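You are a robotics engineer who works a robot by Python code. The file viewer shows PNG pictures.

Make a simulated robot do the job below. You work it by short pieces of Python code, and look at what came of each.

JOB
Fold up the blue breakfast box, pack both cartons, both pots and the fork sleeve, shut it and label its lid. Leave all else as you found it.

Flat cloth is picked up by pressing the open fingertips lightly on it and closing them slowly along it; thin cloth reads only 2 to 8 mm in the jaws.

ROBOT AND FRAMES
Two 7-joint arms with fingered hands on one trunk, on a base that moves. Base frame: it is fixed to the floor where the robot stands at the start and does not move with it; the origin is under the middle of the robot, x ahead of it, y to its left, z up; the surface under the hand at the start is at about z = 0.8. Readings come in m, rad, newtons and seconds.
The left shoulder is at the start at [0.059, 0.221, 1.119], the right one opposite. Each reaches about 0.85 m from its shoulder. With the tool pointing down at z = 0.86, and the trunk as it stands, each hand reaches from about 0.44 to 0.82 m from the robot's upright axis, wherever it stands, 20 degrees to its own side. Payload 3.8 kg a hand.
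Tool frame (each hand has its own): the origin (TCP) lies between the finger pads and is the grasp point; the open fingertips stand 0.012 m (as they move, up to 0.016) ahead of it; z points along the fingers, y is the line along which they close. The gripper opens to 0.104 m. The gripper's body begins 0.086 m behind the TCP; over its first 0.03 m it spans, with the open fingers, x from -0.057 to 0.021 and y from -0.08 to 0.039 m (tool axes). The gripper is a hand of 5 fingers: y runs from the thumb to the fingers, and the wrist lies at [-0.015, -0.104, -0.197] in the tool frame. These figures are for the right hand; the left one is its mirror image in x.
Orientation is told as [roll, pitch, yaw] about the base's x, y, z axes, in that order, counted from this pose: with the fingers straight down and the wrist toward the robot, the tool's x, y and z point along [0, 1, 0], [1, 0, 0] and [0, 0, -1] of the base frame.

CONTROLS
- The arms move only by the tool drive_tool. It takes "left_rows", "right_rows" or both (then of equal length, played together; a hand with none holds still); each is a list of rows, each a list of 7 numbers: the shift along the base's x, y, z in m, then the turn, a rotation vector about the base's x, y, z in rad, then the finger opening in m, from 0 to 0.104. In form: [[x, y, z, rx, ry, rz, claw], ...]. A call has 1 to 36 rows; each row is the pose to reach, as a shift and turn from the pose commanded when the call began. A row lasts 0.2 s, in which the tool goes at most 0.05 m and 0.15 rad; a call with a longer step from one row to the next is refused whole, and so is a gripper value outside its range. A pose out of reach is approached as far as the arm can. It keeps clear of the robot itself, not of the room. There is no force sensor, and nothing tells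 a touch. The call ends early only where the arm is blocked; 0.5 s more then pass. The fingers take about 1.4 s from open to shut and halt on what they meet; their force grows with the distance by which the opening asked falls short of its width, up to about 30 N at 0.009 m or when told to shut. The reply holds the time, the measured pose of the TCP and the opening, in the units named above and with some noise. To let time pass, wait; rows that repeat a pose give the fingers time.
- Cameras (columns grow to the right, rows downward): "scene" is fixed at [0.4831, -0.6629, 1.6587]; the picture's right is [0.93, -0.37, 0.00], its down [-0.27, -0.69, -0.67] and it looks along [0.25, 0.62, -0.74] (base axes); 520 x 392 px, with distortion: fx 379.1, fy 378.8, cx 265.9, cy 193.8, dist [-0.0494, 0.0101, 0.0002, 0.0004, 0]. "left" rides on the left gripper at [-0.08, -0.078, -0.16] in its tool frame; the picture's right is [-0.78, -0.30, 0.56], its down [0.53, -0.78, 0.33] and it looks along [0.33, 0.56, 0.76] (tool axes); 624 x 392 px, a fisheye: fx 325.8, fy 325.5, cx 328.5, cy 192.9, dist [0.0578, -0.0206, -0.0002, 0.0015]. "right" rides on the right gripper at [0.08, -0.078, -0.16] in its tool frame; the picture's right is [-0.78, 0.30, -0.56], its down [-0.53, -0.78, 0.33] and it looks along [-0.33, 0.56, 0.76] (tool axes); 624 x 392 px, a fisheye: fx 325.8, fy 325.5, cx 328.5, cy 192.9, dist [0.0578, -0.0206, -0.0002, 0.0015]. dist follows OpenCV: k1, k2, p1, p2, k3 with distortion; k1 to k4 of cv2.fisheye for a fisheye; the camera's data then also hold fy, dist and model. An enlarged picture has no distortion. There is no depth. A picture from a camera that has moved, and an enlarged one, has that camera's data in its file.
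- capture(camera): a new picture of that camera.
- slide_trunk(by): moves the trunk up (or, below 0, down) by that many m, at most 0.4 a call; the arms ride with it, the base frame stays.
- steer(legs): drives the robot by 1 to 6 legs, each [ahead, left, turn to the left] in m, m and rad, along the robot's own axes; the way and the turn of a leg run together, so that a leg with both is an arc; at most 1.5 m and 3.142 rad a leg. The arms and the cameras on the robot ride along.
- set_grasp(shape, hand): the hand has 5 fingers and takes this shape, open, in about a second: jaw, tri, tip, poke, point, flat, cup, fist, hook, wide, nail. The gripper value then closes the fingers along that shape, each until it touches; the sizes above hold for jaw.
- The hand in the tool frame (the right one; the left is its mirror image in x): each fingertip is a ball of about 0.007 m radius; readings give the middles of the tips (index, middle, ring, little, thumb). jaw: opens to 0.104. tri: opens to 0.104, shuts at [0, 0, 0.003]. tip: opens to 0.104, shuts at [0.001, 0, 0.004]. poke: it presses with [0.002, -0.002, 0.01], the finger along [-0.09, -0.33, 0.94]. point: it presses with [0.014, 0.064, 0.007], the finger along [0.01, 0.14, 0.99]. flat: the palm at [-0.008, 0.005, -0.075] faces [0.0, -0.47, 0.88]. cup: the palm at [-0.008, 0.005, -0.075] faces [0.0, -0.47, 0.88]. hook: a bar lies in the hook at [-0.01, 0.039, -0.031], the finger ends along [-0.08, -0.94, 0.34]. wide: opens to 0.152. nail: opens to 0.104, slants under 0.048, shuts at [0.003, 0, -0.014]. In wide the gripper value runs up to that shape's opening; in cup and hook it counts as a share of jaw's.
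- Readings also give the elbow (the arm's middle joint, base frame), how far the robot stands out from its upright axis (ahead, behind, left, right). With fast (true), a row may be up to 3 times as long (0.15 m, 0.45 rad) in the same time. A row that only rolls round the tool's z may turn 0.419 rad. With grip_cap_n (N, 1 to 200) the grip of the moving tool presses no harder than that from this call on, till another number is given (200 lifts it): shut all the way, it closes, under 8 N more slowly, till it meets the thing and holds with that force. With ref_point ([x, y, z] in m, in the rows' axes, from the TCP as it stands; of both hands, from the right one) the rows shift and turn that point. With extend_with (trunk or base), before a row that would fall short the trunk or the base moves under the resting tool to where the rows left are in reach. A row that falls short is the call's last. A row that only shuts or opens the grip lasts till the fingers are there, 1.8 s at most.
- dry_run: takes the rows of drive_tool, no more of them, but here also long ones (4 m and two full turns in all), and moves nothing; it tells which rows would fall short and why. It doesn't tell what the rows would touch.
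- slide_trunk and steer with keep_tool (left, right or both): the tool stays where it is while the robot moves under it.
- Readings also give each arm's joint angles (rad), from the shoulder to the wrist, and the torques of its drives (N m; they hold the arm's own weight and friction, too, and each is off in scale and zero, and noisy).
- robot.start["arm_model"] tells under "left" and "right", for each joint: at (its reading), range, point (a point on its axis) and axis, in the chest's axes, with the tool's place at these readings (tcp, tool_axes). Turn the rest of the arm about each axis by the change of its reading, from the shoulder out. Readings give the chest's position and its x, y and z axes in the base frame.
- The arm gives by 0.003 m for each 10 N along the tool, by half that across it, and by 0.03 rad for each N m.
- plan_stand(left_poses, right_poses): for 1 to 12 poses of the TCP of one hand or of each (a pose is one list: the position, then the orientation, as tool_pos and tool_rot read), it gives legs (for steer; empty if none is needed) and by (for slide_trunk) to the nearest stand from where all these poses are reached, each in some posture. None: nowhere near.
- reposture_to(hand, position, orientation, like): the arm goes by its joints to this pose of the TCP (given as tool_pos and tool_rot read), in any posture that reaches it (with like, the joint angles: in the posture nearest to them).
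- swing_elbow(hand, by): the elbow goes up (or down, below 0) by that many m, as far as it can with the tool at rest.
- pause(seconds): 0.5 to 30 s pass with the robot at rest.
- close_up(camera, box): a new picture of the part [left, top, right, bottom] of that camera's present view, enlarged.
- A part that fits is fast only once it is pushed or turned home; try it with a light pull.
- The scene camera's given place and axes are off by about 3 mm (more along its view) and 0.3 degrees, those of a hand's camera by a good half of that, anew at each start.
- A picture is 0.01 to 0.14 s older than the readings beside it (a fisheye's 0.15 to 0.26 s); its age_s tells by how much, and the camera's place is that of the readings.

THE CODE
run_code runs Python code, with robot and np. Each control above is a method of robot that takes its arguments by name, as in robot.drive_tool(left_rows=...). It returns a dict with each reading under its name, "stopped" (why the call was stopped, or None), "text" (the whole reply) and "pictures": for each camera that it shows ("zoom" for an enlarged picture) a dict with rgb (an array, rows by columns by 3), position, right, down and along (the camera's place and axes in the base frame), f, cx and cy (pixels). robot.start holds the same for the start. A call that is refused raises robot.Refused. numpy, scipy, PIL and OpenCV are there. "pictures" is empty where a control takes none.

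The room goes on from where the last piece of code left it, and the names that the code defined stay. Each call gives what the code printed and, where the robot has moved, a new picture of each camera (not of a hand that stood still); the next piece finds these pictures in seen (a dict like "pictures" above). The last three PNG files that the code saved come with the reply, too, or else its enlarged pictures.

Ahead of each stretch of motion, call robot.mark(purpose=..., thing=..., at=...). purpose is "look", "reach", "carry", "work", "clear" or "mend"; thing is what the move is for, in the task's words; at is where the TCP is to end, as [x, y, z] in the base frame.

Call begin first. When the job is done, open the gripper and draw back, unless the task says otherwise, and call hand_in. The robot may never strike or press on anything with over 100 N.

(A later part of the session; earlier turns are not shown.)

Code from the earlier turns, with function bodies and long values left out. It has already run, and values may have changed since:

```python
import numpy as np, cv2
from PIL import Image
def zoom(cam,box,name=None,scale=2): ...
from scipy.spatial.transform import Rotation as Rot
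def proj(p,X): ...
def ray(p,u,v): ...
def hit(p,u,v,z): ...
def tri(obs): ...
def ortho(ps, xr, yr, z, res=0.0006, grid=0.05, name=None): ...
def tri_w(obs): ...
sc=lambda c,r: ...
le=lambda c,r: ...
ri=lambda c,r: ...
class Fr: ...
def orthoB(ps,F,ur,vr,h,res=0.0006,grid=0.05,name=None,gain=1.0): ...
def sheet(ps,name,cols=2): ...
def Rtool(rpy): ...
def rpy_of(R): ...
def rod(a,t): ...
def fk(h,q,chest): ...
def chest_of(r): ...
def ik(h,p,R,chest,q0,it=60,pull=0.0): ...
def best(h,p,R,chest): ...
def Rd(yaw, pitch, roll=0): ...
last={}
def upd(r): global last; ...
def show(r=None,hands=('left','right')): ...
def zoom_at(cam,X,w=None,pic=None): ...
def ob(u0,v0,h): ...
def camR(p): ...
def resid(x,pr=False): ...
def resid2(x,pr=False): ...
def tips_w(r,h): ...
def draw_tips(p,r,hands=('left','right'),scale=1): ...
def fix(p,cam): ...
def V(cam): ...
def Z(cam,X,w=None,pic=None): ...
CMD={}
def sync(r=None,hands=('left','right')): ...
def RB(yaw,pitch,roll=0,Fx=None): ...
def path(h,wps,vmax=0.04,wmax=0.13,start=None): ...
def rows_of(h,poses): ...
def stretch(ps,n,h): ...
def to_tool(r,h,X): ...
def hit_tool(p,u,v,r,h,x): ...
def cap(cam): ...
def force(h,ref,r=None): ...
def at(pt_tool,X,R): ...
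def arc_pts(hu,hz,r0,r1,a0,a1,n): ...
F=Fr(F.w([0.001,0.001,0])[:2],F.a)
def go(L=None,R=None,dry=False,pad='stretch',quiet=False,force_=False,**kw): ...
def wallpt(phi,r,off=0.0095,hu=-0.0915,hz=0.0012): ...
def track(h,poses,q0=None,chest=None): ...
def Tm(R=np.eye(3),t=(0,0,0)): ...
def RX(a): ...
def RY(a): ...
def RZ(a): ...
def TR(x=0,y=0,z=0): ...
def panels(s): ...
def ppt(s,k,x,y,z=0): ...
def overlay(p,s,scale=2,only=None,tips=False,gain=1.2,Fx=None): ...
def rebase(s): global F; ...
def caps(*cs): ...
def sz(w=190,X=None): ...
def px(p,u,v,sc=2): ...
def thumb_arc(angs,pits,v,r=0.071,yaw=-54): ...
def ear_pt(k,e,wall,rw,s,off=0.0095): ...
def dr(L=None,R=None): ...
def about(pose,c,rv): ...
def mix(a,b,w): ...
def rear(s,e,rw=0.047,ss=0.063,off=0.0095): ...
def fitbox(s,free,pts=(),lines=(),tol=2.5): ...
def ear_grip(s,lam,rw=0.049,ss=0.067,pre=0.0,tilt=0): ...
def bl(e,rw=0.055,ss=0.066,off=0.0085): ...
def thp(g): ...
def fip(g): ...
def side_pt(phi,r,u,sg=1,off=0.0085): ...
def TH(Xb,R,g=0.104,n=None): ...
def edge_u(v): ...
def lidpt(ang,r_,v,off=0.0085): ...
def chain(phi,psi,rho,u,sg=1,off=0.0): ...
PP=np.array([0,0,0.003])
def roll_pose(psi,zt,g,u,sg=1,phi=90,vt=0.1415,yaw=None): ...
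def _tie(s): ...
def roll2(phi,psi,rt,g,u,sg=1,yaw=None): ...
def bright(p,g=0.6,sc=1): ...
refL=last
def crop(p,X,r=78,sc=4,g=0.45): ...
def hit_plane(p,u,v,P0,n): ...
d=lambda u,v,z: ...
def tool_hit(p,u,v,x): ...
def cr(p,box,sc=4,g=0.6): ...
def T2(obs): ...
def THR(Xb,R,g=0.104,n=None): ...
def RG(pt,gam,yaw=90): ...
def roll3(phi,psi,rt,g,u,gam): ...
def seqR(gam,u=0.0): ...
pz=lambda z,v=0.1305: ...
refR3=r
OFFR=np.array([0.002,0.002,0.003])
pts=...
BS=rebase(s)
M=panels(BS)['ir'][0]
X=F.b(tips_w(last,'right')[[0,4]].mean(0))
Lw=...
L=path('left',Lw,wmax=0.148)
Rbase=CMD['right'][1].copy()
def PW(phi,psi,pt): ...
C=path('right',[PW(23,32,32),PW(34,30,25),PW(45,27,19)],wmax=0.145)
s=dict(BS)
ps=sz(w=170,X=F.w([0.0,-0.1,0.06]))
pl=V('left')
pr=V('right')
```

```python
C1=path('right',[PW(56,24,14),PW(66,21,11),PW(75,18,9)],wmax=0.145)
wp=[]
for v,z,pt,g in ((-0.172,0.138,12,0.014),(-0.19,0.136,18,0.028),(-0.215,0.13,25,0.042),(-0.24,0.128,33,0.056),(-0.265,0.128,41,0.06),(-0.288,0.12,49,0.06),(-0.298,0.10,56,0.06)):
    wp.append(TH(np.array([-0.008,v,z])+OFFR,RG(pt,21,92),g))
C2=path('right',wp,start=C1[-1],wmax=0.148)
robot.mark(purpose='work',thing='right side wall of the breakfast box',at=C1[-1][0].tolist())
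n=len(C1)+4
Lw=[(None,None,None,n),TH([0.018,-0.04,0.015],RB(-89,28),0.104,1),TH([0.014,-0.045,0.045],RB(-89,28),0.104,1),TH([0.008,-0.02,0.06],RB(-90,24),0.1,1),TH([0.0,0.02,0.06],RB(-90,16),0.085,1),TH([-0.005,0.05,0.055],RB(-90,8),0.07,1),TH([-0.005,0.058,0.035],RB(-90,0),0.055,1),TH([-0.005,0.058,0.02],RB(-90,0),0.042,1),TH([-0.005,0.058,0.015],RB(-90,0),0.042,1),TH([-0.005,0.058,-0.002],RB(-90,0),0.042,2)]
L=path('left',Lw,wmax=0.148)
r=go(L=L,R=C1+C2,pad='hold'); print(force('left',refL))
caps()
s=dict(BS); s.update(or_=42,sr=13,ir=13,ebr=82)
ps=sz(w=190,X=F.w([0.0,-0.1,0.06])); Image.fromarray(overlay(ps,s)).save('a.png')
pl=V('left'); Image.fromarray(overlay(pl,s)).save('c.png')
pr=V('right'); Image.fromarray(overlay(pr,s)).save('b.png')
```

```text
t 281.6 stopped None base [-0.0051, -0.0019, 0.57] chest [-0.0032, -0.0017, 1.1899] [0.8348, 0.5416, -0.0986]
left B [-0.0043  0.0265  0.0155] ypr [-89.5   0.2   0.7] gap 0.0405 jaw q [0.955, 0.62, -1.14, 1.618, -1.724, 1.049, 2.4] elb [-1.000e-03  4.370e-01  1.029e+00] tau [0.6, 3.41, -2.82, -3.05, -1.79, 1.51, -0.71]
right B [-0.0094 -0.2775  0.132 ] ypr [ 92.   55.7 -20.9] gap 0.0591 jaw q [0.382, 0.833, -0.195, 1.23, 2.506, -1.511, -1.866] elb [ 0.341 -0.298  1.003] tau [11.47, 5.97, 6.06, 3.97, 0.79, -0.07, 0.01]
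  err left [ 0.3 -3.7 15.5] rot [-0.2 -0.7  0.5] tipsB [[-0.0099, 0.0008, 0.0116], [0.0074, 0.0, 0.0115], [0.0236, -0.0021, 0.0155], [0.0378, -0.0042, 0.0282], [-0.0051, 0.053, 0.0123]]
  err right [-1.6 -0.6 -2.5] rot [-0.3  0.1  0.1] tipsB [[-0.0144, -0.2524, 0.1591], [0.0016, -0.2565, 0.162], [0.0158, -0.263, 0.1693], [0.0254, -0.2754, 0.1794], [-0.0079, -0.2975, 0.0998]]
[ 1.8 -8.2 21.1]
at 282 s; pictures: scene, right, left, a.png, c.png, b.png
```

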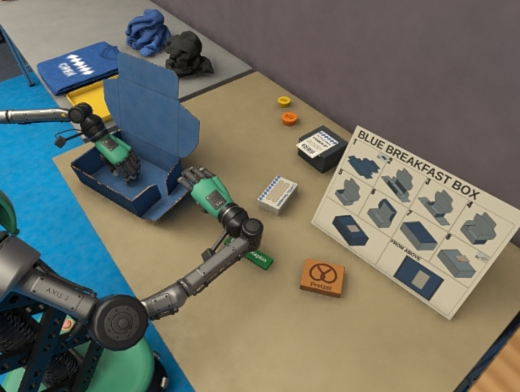

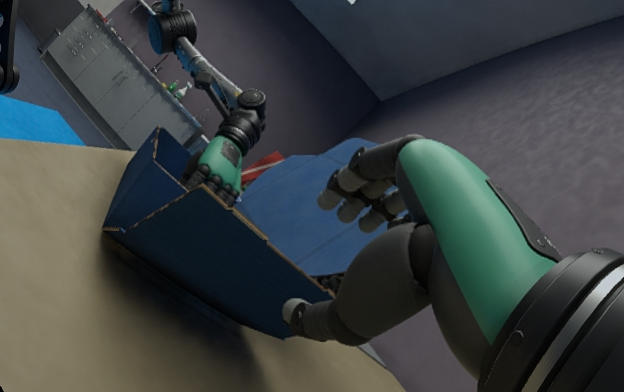

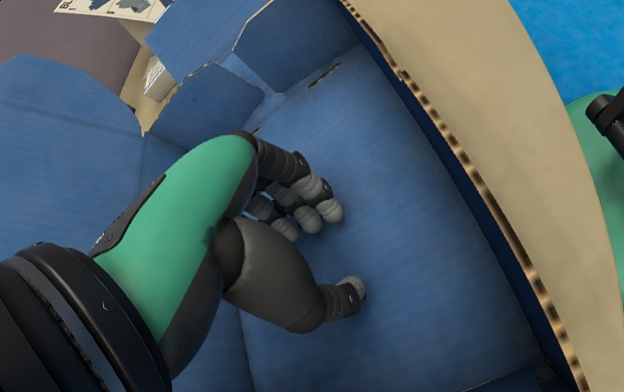

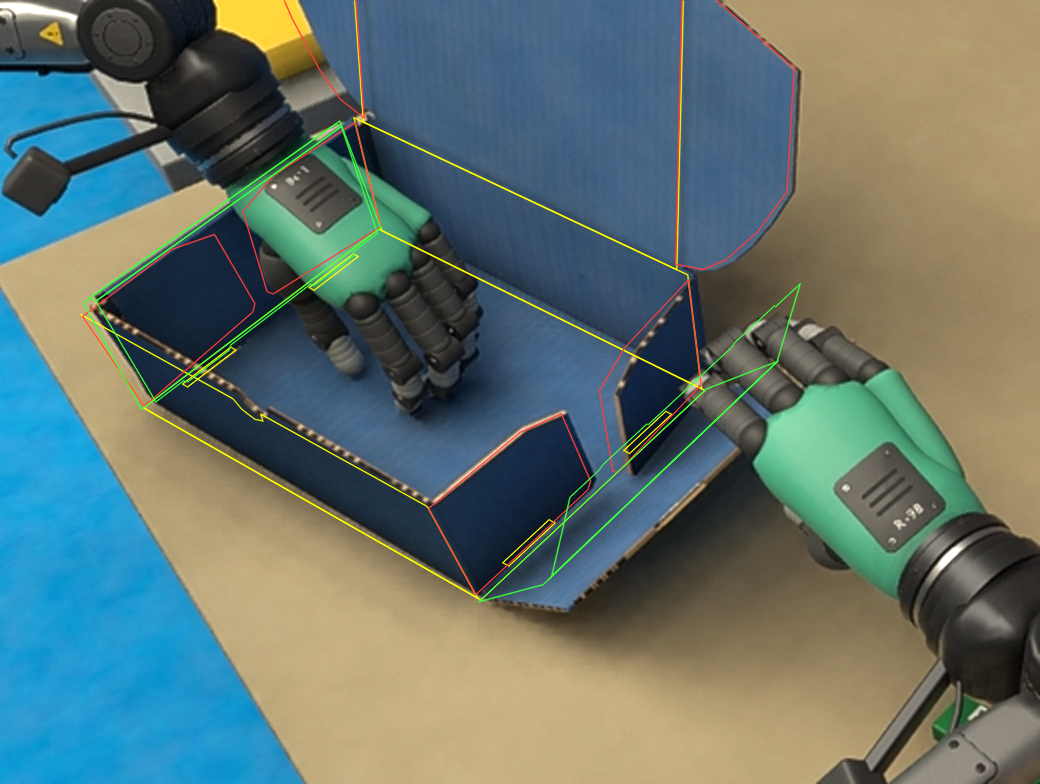

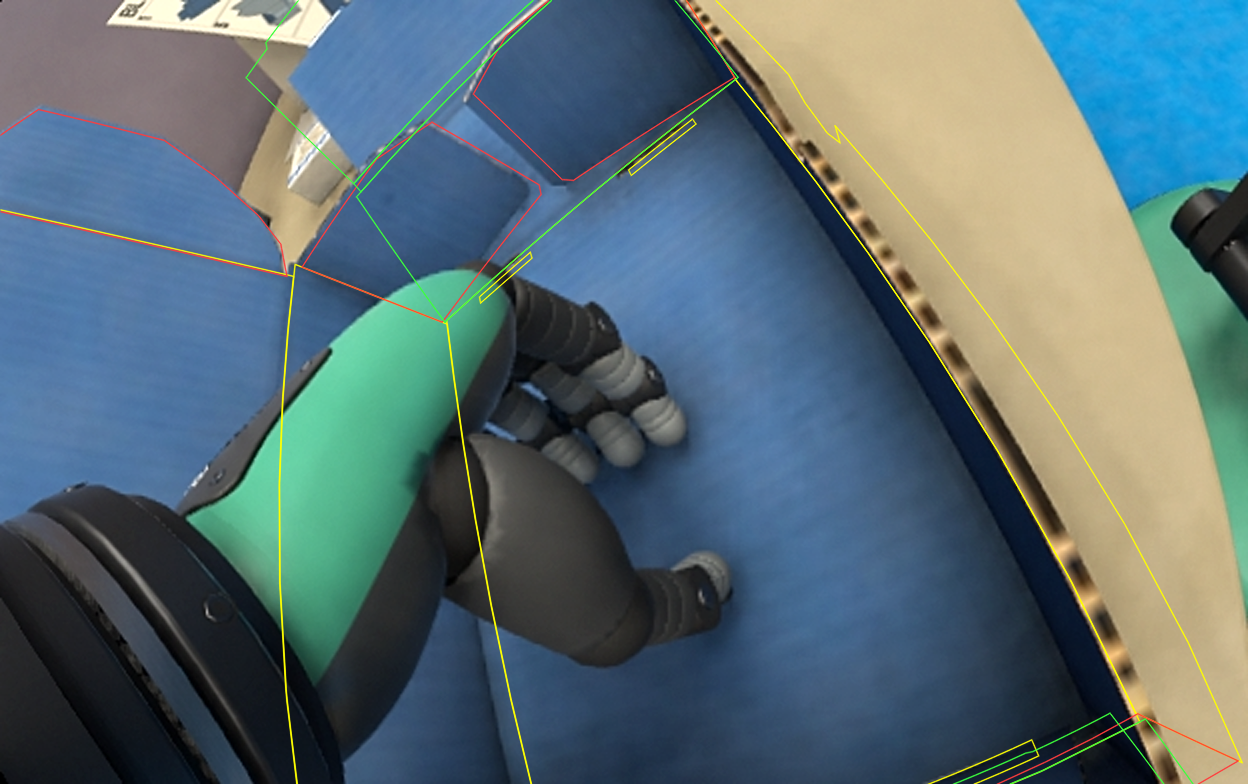

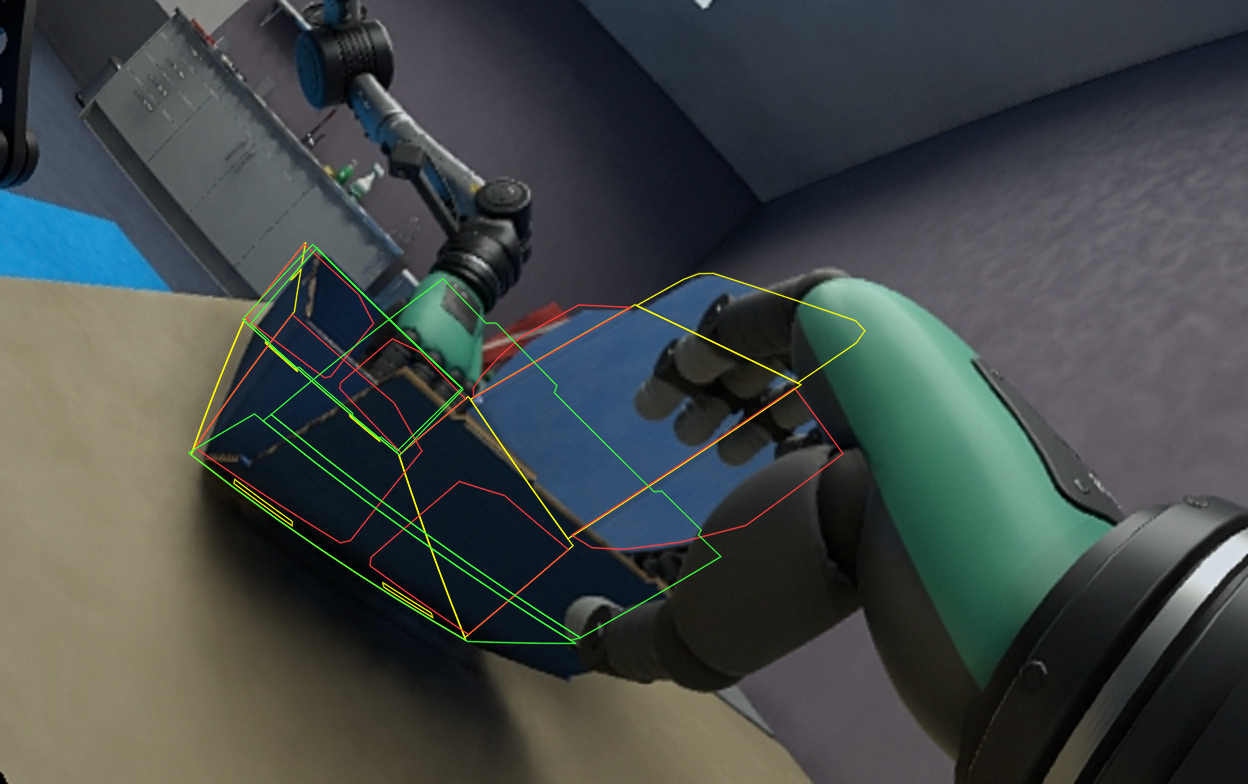

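```python
s.update(or_=27)
pts=[px(ps,624,555)+('ir',0.082,-0.086),px(ps,704,386)+('base',0.0915,-0.133),px(ps,800,71)+('dr',0.148,-0.075),px(ps,795,190)+('dr',0.078,-0.075),
     px(ps,633,474)+('ebr',0.005,-0.0865),px(ps,616,394)+('ebr',0.066,-0.0875),px(ps,563,412)+('efr',0.066,0.0875),px(ps,432,503)+('f',0.0822,0.1305),px(ps,93,304)+('f',0.0822,-0.1305),px(ps,568,609)+('or_',0.0845,-0.093),px(ps,484,601)+('base',-0.0915,-0.133),
     px(pr,404,372)+('ir',0.082,-0.086),px(pr,238,458)+('or_',0.0845,-0.093),px(pr,570,678)+('or_',0.0845,0.093),px(pl,291,78)+('ir',0.082,0.086),px(pl,529,186)+('ebr',0.005,-0.0865)]
s=fitbox(s,['du','dv','yaw','b','lid','ebr','f','efr','or_','ir'],pts,tol=4)
Image.fromarray(overlay(ps,s)).save('a.png'); Image.fromarray(overlay(pr,s)).save('c.png')
BS=rebase(s); show()
print(ppt(BS,'ebr',0.003,-0.084),ppt(BS,'ir',0,0),ppt(BS,'ir',0.0845,0))
```

```text
{'du': np.float64(0.0041), 'dv': np.float64(-0.001), 'yaw': np.float64(-0.6), 'b': np.float64(84.1), 'lid': np.float64(-10.5), 'ebr': np.float64(76.5), 'f': np.float64(86.1), 'efr': np.float64(88.0), 'or_': np.float64(30.3), 'ir': np.float64(10.3)} rms mm 1.09
t 281.6 stopped None base [-0.0051, -0.0019, 0.57] chest [-0.0032, -0.0017, 1.1899] [0.8348, 0.5416, -0.0986]
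left B [-0.0087  0.0274  0.0155] ypr [-88.9   0.2   0.7] gap 0.0405 jaw q [0.955, 0.62, -1.14, 1.618, -1.724, 1.049, 2.4] elb [-1.000e-03  4.370e-01  1.029e+00] tau [0.6, 3.41, -2.82, -3.05, -1.79, 1.51, -0.71]
right B [-0.0105 -0.2767  0.132 ] ypr [ 92.6  55.7 -20.9] gap 0.0591 jaw q [0.382, 0.833, -0.195, 1.23, 2.506, -1.511, -1.866] elb [ 0.341 -0.298  1.003] tau [11.47, 5.97, 6.06, 3.97, 0.79, -0.07, 0.01]
[ 0.01055069 -0.15004964  0.01260269] [ 4.66937765e-17 -2.10290074e-01  4.80028379e-02] [ 5.78060337e-17 -2.60335232e-01  1.16089050e-01]
at 282 s; pictures: a.png, c.png
```

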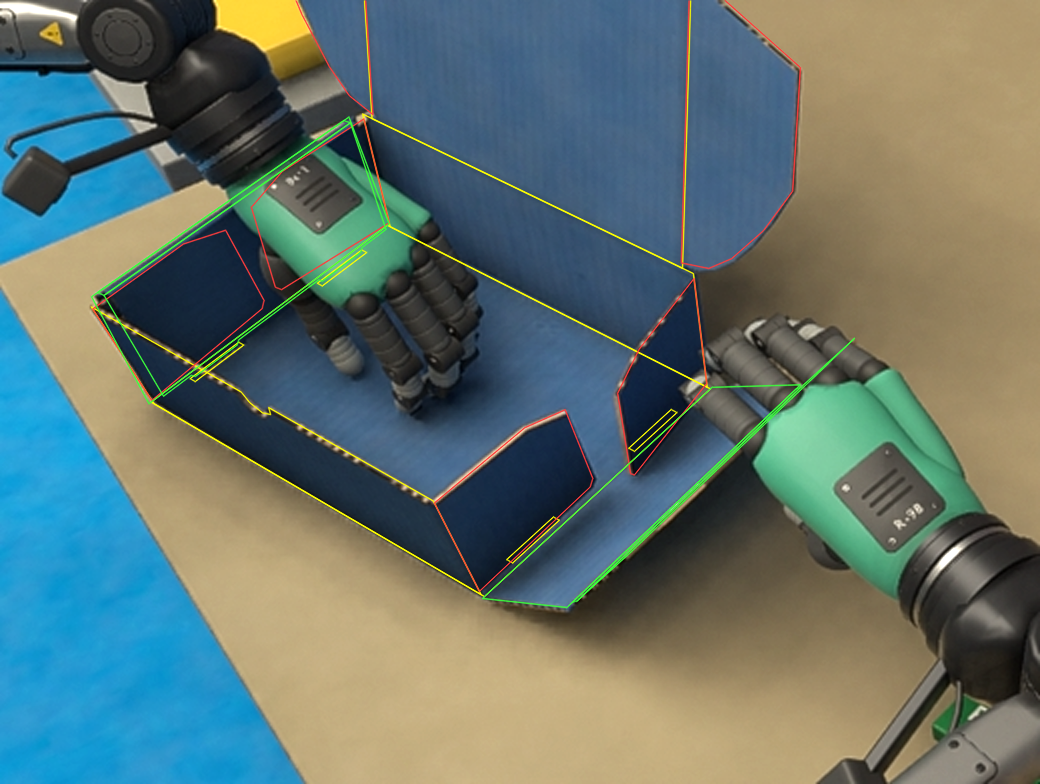

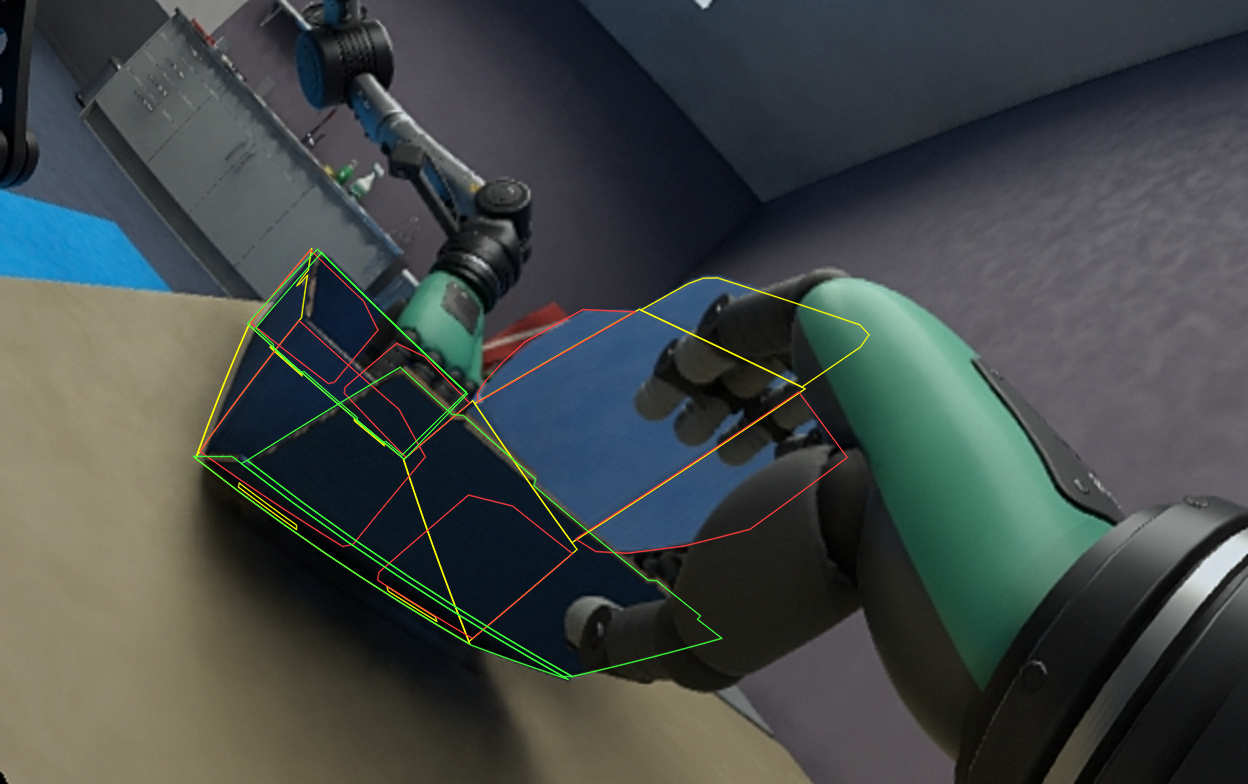

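```python
gam=24
def TR3(v,z,pt,g=0.06,u=-0.012): return TH(np.array([u,v,z])+OFFR,RG(pt,gam,90),g)
def R3(phi,psi,rt,g=0.06,u=-0.012,gm=None):
    w,rho,pt,T=roll2(phi,psi,rt,g,u,sg=-1); print(phi,psi,round(rho,3),round(pt,1),T.round(3)); return TH(T+OFFR,RG(pt,gam if gm is None else gm,90),g)
wp=[TR3(-0.322,0.085,58),TR3(-0.322,0.05,59),TR3(-0.30,0.034,60),TR3(-0.265,0.032,61),TR3(-0.23,0.031,62),TR3(-0.203,0.031,62),TR3(-0.192,0.037,62),TR3(-0.185,0.044,62),R3(55,94,0.066)]
C=path('right',wp,wmax=0.148)
for w in C[1:6]: print(F.b(np.array([[0.08,-0.078,-0.16],[-0.015,-0.104,-0.197],[0,-0.08,-0.1]])@w[1].T+w[0]).round(3).tolist())
print(F.b(np.array([[0.61,-0.06,0.8],[0.685,-0.18,0.8]])))
robot.mark(purpose='work',thing='right side wall of the breakfast box',at=C[-1][0].tolist())
r=go(R=C); print(force('left',refL),force('right',refR3))
caps()
s=dict(BS); s.update(or_=55,sr=47,ir=47,ebr=83)
ps=sz(w=190,X=F.w([0.0,-0.1,0.06])); Image.fromarray(overlay(ps,s)).save('a.png')
pl=V('left'); Image.fromarray(overlay(pl,s)).save('c.png')
pr=V('right'); Image.fromarray(overlay(pr,s)).save('b.png')
```

```text
55 94 0.055 58.2 [-0.012 -0.178  0.051]
[[-0.149, -0.44, 0.077], [-0.078, -0.516, 0.092], [-0.052, -0.422, 0.064]]
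[[-0.149, -0.418, 0.059], [-0.078, -0.494, 0.073], [-0.052, -0.4, 0.046]]
[[-0.149, -0.384, 0.055], [-0.078, -0.46, 0.067], [-0.052, -0.365, 0.042]]
[[-0.149, -0.349, 0.052], [-0.078, -0.425, 0.063], [-0.052, -0.33, 0.04]]
[[-0.149, -0.322, 0.052], [-0.078, -0.398, 0.063], [-0.052, -0.303, 0.04]]
[[-0.01193221 -0.38230689  0.        ]
 [-0.02188835 -0.52346593  0.        ]]
t 283.9 stopped None base [-0.0051, -0.0018, 0.57] chest [-0.0033, -0.0014, 1.1894] [0.8347, 0.5418, -0.0991]
right B [-0.0131 -0.1576  0.0826] ypr [ 89.7  58.  -23.5] gap 0.0595 jaw q [0.187, 0.616, -0.176, 1.473, 2.361, -1.222, -1.932] elb [ 0.284 -0.275  0.947] tau [10.01, 3.03, 4.85, 5.22, 0.52, -0.27, -0.01]
  err right [-1.9  0.  -3.1] rot [-0.1  0.3  0.1] tipsB [[-0.0168, -0.1332, 0.1106], [-0.0012, -0.1388, 0.1137], [0.0121, -0.1467, 0.121], [0.0205, -0.1602, 0.1309], [-0.0124, -0.1763, 0.0497]]
[ 2.5 -7.6 19.3] [-0.1 -3.8  1.6]
at 284 s; pictures: scene, right, a.png, c.png, b.png
```

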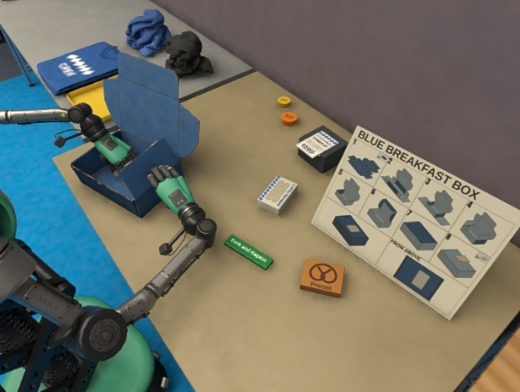

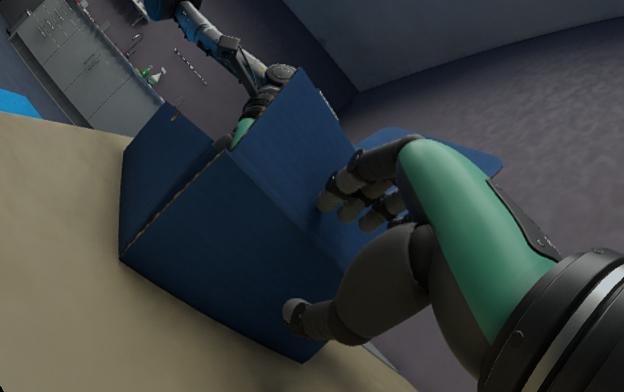

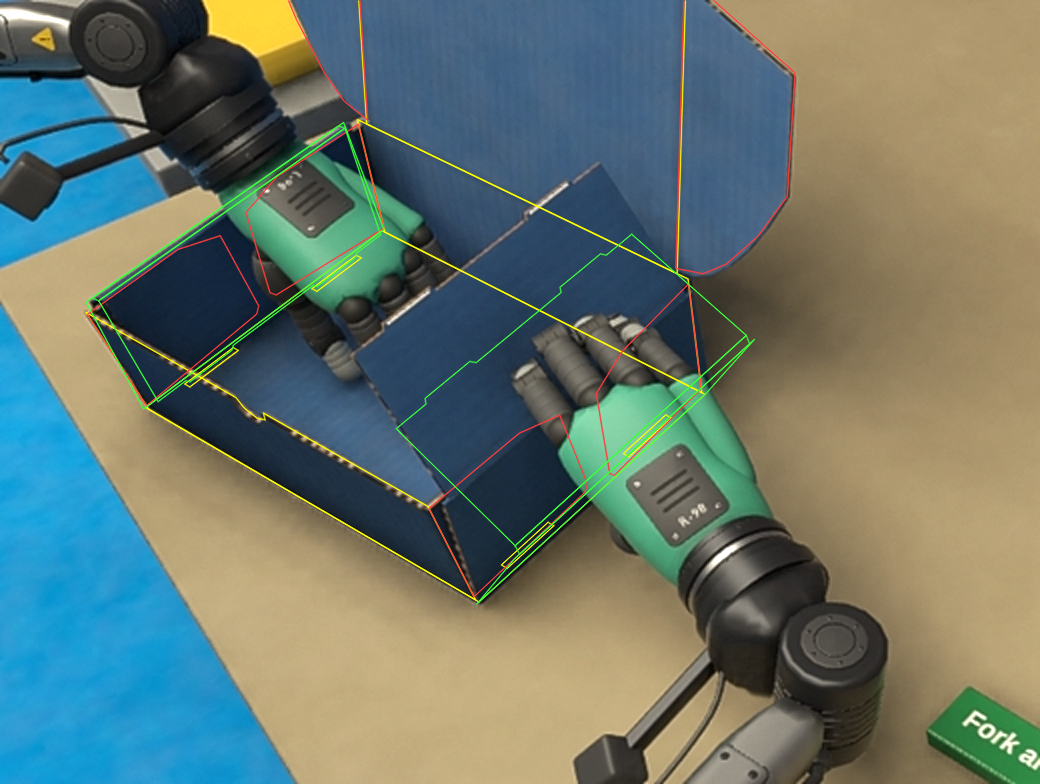

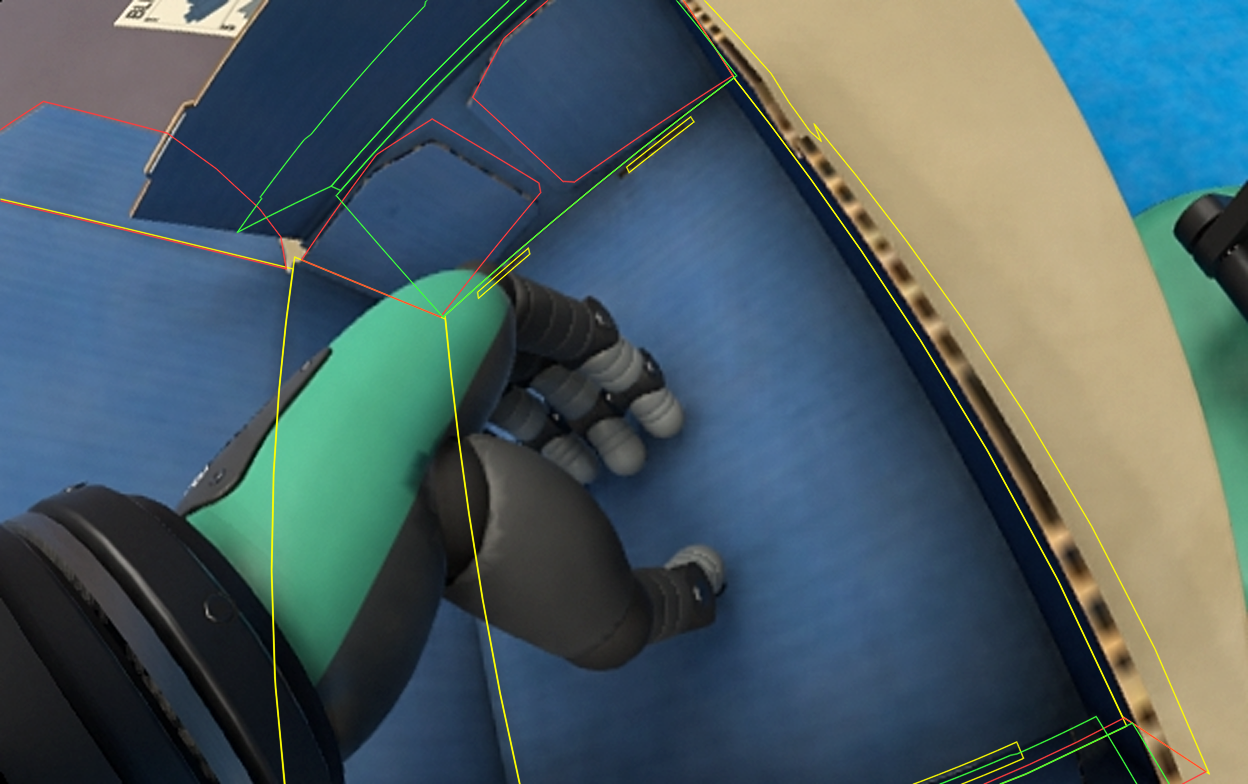

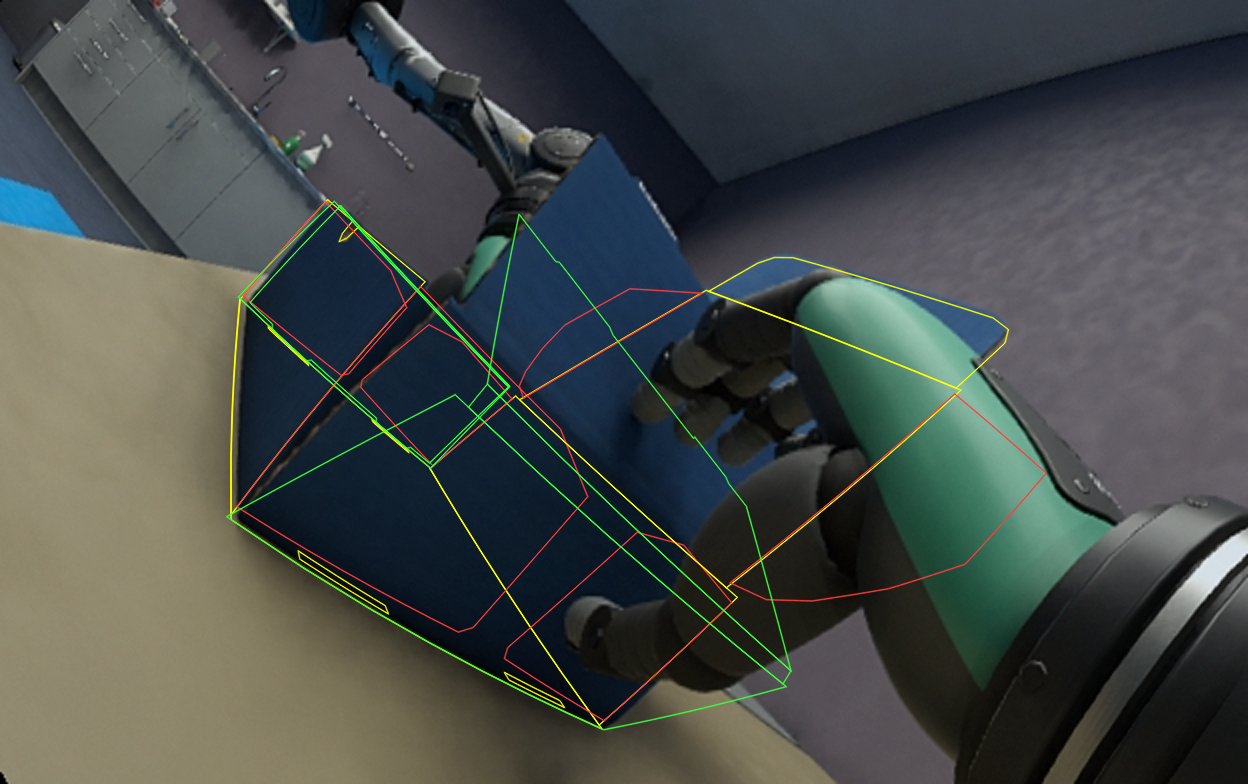

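```python
import inspect
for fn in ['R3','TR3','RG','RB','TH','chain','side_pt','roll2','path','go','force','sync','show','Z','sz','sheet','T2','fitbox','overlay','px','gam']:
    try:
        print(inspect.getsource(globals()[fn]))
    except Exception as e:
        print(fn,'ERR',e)
show()
print(BS)
print(CMD)
```

```text
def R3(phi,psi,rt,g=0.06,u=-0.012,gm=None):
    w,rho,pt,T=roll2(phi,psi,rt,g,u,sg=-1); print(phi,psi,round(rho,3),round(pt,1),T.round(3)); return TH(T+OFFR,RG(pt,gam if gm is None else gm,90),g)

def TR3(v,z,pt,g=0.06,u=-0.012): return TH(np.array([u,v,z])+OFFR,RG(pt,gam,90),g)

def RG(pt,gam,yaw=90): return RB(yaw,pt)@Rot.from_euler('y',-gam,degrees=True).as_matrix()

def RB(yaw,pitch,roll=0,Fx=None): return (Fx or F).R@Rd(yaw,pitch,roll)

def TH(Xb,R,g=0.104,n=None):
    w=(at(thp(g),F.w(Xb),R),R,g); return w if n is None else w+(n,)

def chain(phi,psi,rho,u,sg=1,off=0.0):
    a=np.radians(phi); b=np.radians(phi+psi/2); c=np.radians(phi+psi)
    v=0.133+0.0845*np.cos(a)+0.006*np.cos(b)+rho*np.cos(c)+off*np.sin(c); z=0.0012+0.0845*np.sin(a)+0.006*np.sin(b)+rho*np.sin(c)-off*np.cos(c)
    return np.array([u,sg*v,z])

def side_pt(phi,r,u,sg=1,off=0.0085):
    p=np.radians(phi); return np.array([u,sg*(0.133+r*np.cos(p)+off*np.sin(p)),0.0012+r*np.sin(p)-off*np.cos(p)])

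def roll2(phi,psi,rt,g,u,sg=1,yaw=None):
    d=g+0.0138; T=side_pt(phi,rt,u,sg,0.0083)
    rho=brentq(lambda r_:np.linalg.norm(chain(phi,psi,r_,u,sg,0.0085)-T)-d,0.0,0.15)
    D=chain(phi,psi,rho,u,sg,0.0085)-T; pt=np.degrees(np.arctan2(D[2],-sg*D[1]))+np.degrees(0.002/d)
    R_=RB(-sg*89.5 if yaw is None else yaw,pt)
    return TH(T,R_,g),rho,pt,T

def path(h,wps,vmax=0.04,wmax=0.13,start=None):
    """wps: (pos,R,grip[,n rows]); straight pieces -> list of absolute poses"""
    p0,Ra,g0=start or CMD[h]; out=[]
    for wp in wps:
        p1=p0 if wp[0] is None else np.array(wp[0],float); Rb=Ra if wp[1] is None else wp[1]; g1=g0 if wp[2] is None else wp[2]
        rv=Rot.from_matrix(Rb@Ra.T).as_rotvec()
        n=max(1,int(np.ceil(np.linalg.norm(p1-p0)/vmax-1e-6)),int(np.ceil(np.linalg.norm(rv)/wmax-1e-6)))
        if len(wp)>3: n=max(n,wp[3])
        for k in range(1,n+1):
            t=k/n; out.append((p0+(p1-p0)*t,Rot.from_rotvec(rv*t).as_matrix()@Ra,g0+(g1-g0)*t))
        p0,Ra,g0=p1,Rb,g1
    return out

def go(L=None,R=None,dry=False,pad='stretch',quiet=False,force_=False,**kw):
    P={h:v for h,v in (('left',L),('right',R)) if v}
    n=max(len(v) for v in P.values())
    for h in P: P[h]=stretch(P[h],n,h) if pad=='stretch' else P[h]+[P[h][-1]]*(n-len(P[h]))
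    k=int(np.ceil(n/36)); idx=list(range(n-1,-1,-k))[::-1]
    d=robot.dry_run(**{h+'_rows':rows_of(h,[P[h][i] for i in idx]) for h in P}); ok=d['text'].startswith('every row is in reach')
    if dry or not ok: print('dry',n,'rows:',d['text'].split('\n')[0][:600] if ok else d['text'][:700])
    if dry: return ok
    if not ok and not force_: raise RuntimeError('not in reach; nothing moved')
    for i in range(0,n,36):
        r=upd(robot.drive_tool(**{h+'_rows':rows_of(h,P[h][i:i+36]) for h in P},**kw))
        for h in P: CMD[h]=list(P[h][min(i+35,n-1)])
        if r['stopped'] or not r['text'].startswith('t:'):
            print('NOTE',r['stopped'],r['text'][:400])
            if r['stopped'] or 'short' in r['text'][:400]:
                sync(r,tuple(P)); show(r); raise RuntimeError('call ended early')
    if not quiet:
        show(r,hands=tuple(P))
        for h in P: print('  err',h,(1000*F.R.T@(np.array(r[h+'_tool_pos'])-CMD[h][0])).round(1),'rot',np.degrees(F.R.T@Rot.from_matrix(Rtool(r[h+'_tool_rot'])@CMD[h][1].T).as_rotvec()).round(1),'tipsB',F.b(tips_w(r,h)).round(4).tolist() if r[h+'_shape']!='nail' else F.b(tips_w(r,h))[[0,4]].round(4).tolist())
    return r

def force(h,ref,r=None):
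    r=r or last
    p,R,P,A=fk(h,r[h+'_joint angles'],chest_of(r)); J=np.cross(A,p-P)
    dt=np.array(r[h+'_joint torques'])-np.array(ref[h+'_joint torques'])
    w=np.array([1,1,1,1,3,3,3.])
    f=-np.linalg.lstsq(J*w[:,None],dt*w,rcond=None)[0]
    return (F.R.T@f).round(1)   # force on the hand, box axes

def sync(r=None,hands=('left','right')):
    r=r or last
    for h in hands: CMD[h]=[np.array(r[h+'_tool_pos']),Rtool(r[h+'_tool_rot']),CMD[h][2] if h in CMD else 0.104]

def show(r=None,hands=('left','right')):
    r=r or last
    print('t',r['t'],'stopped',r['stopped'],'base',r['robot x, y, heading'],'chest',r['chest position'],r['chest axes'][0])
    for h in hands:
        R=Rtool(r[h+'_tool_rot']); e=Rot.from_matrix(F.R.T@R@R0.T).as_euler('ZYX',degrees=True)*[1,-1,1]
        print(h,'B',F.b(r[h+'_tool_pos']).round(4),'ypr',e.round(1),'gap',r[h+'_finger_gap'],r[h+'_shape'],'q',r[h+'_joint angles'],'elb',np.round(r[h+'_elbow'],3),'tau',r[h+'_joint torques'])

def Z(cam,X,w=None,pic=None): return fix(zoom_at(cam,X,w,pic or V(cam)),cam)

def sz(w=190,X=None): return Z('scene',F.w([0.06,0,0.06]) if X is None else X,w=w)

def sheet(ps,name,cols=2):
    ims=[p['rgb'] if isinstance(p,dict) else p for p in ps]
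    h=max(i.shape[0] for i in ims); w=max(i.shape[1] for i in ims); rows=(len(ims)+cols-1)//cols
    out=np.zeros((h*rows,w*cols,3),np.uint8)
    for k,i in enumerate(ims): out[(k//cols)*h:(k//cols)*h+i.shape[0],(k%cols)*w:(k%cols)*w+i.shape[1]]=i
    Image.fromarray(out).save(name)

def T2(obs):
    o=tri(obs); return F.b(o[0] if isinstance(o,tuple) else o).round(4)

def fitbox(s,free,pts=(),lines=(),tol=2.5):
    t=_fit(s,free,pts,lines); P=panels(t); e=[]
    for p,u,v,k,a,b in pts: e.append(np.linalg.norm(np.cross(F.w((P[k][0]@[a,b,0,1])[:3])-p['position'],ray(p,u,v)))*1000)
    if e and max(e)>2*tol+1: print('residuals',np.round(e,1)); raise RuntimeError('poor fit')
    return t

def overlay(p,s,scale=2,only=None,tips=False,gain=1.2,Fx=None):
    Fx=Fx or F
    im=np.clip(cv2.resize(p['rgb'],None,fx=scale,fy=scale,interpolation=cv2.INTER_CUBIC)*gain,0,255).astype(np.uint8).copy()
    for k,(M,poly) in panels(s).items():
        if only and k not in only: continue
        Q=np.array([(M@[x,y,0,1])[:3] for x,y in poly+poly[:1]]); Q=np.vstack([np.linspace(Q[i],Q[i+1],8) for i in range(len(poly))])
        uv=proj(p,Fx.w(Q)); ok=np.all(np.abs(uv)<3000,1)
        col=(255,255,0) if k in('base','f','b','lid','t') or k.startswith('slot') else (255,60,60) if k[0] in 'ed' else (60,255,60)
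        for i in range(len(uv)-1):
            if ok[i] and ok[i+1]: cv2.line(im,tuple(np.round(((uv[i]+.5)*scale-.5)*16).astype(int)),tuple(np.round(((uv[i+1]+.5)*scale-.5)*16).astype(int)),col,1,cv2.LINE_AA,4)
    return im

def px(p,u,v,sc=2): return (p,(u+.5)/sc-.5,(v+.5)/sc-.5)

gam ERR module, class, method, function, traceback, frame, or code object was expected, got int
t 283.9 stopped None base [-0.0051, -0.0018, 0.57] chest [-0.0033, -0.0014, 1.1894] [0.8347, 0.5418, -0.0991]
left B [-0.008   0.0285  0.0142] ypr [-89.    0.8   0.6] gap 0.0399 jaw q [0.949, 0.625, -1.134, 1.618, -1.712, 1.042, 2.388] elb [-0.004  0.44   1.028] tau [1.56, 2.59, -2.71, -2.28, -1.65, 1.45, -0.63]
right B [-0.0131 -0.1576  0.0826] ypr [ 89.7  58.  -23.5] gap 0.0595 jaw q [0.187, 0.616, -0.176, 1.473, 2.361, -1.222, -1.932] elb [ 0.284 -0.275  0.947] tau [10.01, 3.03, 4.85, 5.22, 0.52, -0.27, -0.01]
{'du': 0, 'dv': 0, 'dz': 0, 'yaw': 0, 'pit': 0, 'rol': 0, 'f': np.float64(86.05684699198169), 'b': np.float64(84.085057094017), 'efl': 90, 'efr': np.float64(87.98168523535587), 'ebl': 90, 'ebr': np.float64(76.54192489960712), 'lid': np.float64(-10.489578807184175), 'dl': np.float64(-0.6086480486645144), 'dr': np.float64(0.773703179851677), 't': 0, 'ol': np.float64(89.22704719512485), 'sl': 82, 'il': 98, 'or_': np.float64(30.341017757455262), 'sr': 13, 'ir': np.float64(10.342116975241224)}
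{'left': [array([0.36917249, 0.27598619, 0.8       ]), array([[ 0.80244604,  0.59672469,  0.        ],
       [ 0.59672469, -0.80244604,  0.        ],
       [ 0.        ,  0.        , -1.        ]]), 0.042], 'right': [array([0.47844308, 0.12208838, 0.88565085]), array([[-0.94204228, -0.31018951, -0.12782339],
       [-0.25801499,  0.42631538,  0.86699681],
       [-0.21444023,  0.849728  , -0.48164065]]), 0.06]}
at 284 s; pictures: none, as the robot has not moved
```

```python
caps()
sheet([sz(200)],'a.png',1)
sheet([V('left'),V('right')],'b.png')
print(gam,OFFR)
```

```text
24 [0.002 0.002 0.003]
at 284 s; pictures: a.png, b.png
```

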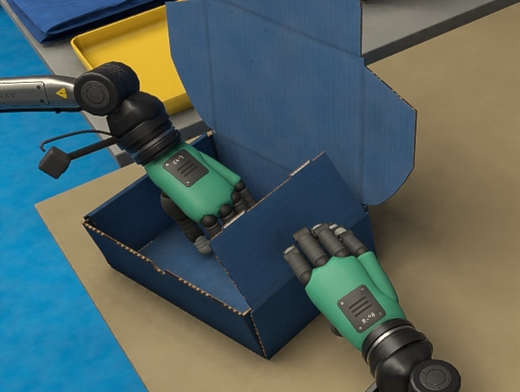

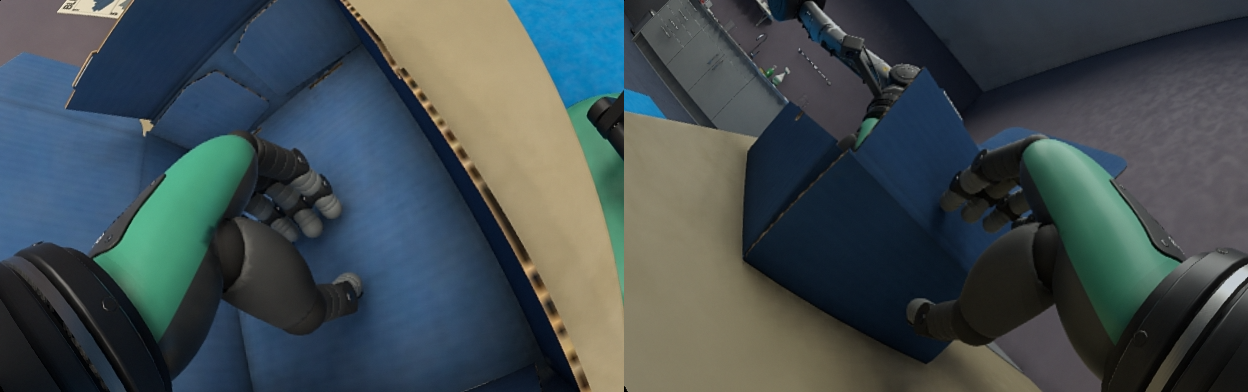

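```python
def tipsB(w):
    p,R,g=w[:3]; return F.b(p+R@thp(g)).round(3),F.b(p+R@fip(g)).round(3)
print(tipsB(CMD['right']), F.b(tips_w(last,'right')).round(3))
W=[R3(76,70,.060),R3(82,82,.064),R3(87,90,.066),R3(89.5,100,.064),R3(90,110,.062),R3(90,120,.060,gm=18),R3(90,126,.058,gm=14)]
for w in W: print(tipsB(w))
pth=path('right',[w+(2,) for w in W])
print(len(pth)); go(R=pth,dry=True)
```

```text
(array([-0.01 , -0.176,  0.054]), array([-0.01 , -0.135,  0.115])) [[-0.017 -0.133  0.111]
 [-0.001 -0.139  0.114]
 [ 0.012 -0.147  0.121]
 [ 0.021 -0.16   0.131]
 [-0.012 -0.176  0.05 ]]
76 70 0.045 61.4 [-0.012 -0.156  0.057]
82 82 0.051 42.9 [-0.012 -0.15   0.063]
87 90 0.054 29.6 [-0.012 -0.145  0.067]
89.5 100 0.057 20.1 [-0.012 -0.142  0.065]
90 110 0.06 12.0 [-0.012 -0.141  0.063]
90 120 0.065 3.5 [-0.012 -0.141  0.061]
90 126 0.068 -1.5 [-0.012 -0.141  0.059]
(array([-0.01 , -0.154,  0.06 ]), array([-0.01 , -0.116,  0.124]))
(array([-0.01 , -0.148,  0.066]), array([-0.01 , -0.093,  0.115]))
(array([-0.01 , -0.143,  0.07 ]), array([-0.01 , -0.078,  0.104]))
(array([-0.01 , -0.14 ,  0.068]), array([-0.01 , -0.07 ,  0.092]))
(array([-0.01 , -0.139,  0.066]), array([-0.01 , -0.067,  0.08 ]))
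(array([-0.01 , -0.139,  0.064]), array([-0.01 , -0.066,  0.067]))
(array([-0.01 , -0.139,  0.062]), array([-0.01 , -0.066,  0.058]))
15
dry 15 rows: every row is in reach
at 284 s; pictures: scene
```

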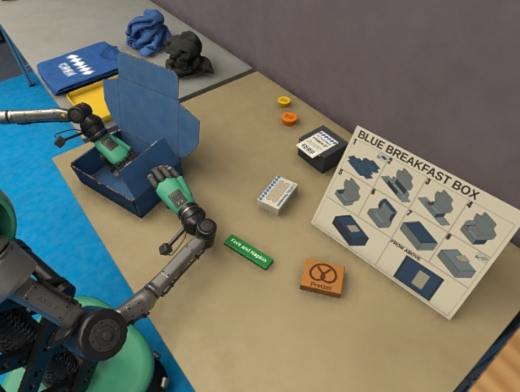

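```python
robot.mark(purpose='work',thing='right side wall of the blue breakfast box',at=W[3][0].tolist())
r=go(R=path('right',[w+(2,) for w in W[:4]]))
print(force('left',refL),force('right',refR3))
caps(); sheet([sz(200)],'a.png',1); sheet([V('left'),V('right')],'b.png')
```

```text
t 286.4 stopped None base [-0.0051, -0.0019, 0.57] chest [-0.0032, -0.0014, 1.1894] [0.8347, 0.5416, -0.0992]
right B [-0.012  -0.1072  0.081 ] ypr [ 90.   20.1 -24.1] gap 0.0589 jaw q [0.41, 0.881, -0.529, 1.909, 1.682, -0.866, -1.358] elb [ 0.34  -0.297  1.007] tau [10.0, 3.31, 5.38, 3.73, 0.32, 0.18, -0.04]
  err right [-0.8 -1.3 -1.3] rot [-0.1 -0.1 -0. ] tipsB [[-0.0161, -0.07, 0.0892], [-0.0003, -0.0732, 0.094], [0.013, -0.0749, 0.1047], [0.0213, -0.0795, 0.1208], [-0.0112, -0.1422, 0.0665]]
[ 2.6 -8.2 19.4] [-4.5 -4.2  4.9]
at 286 s; pictures: scene, right, a.png, b.png
```

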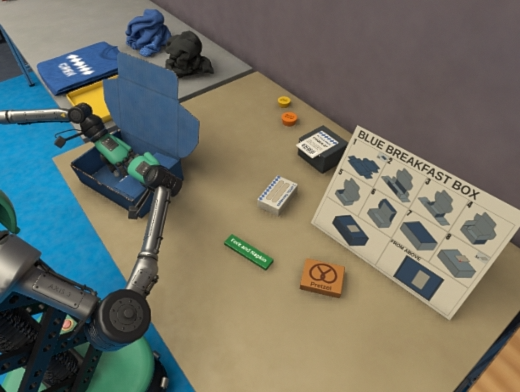

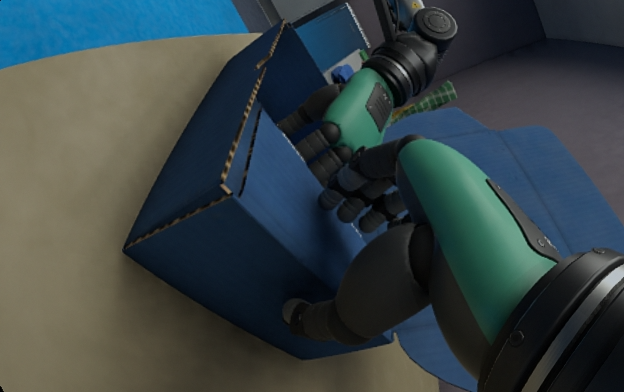

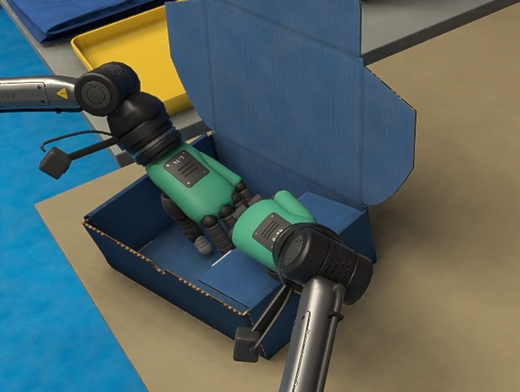

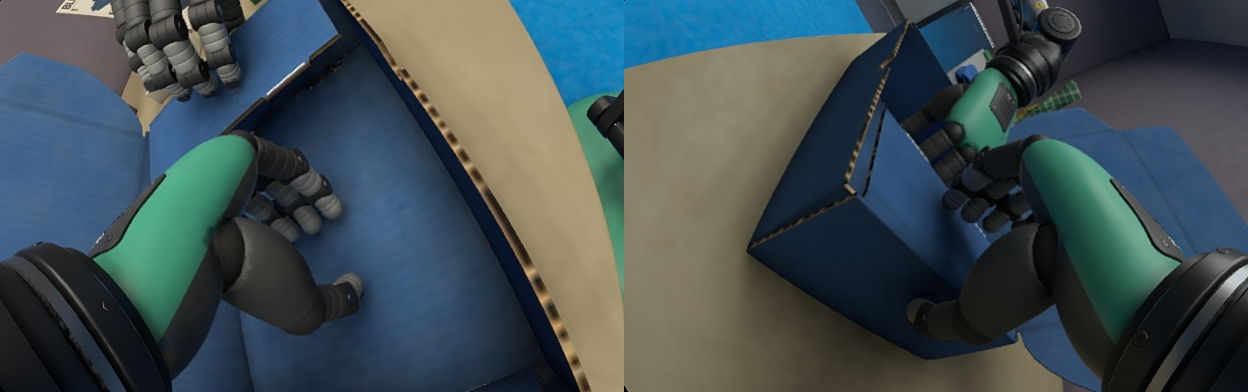

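```python
w5=TH(np.array([-0.012,-0.1408,0.050])+OFFR,RG(0,12,90),0.055)
robot.mark(purpose='work',thing='right inner wall of the blue breakfast box',at=w5[0].tolist())
r=go(R=path('right',[W[4]+(2,),W[5]+(2,),w5+(3,)]))
print(force('left',refL),force('right',refR3))
caps(); sheet([sz(200)],'a.png',1); sheet([V('left'),V('right')],'b.png')
```

```text
t 288.2 stopped None base [-0.0051, -0.0019, 0.57] chest [-0.0031, -0.0017, 1.1894] [0.8348, 0.5416, -0.0991]
right B [-0.0115 -0.1055  0.0543] ypr [ 89.7  -0.3 -12.4] gap 0.0505 jaw q [0.707, 0.766, -0.764, 1.824, 1.351, -1.19, -1.007] elb [ 0.379 -0.243  1.014] tau [11.23, 1.23, 5.29, 3.64, 0.4, 0.37, 0.06]
  err right [-0.7 -1.  -0.6] rot [-0.3 -0.4 -0.3] tipsB [[-0.0154, -0.0731, 0.049], [0.0013, -0.0723, 0.0524], [0.0169, -0.0758, 0.06], [0.0266, -0.0748, 0.0743], [-0.0109, -0.1387, 0.0515]]
[ 2.7 -8.1 19.2] [-4.4 -5.3  4.9]
at 288 s; pictures: scene, right, a.png, b.png
```

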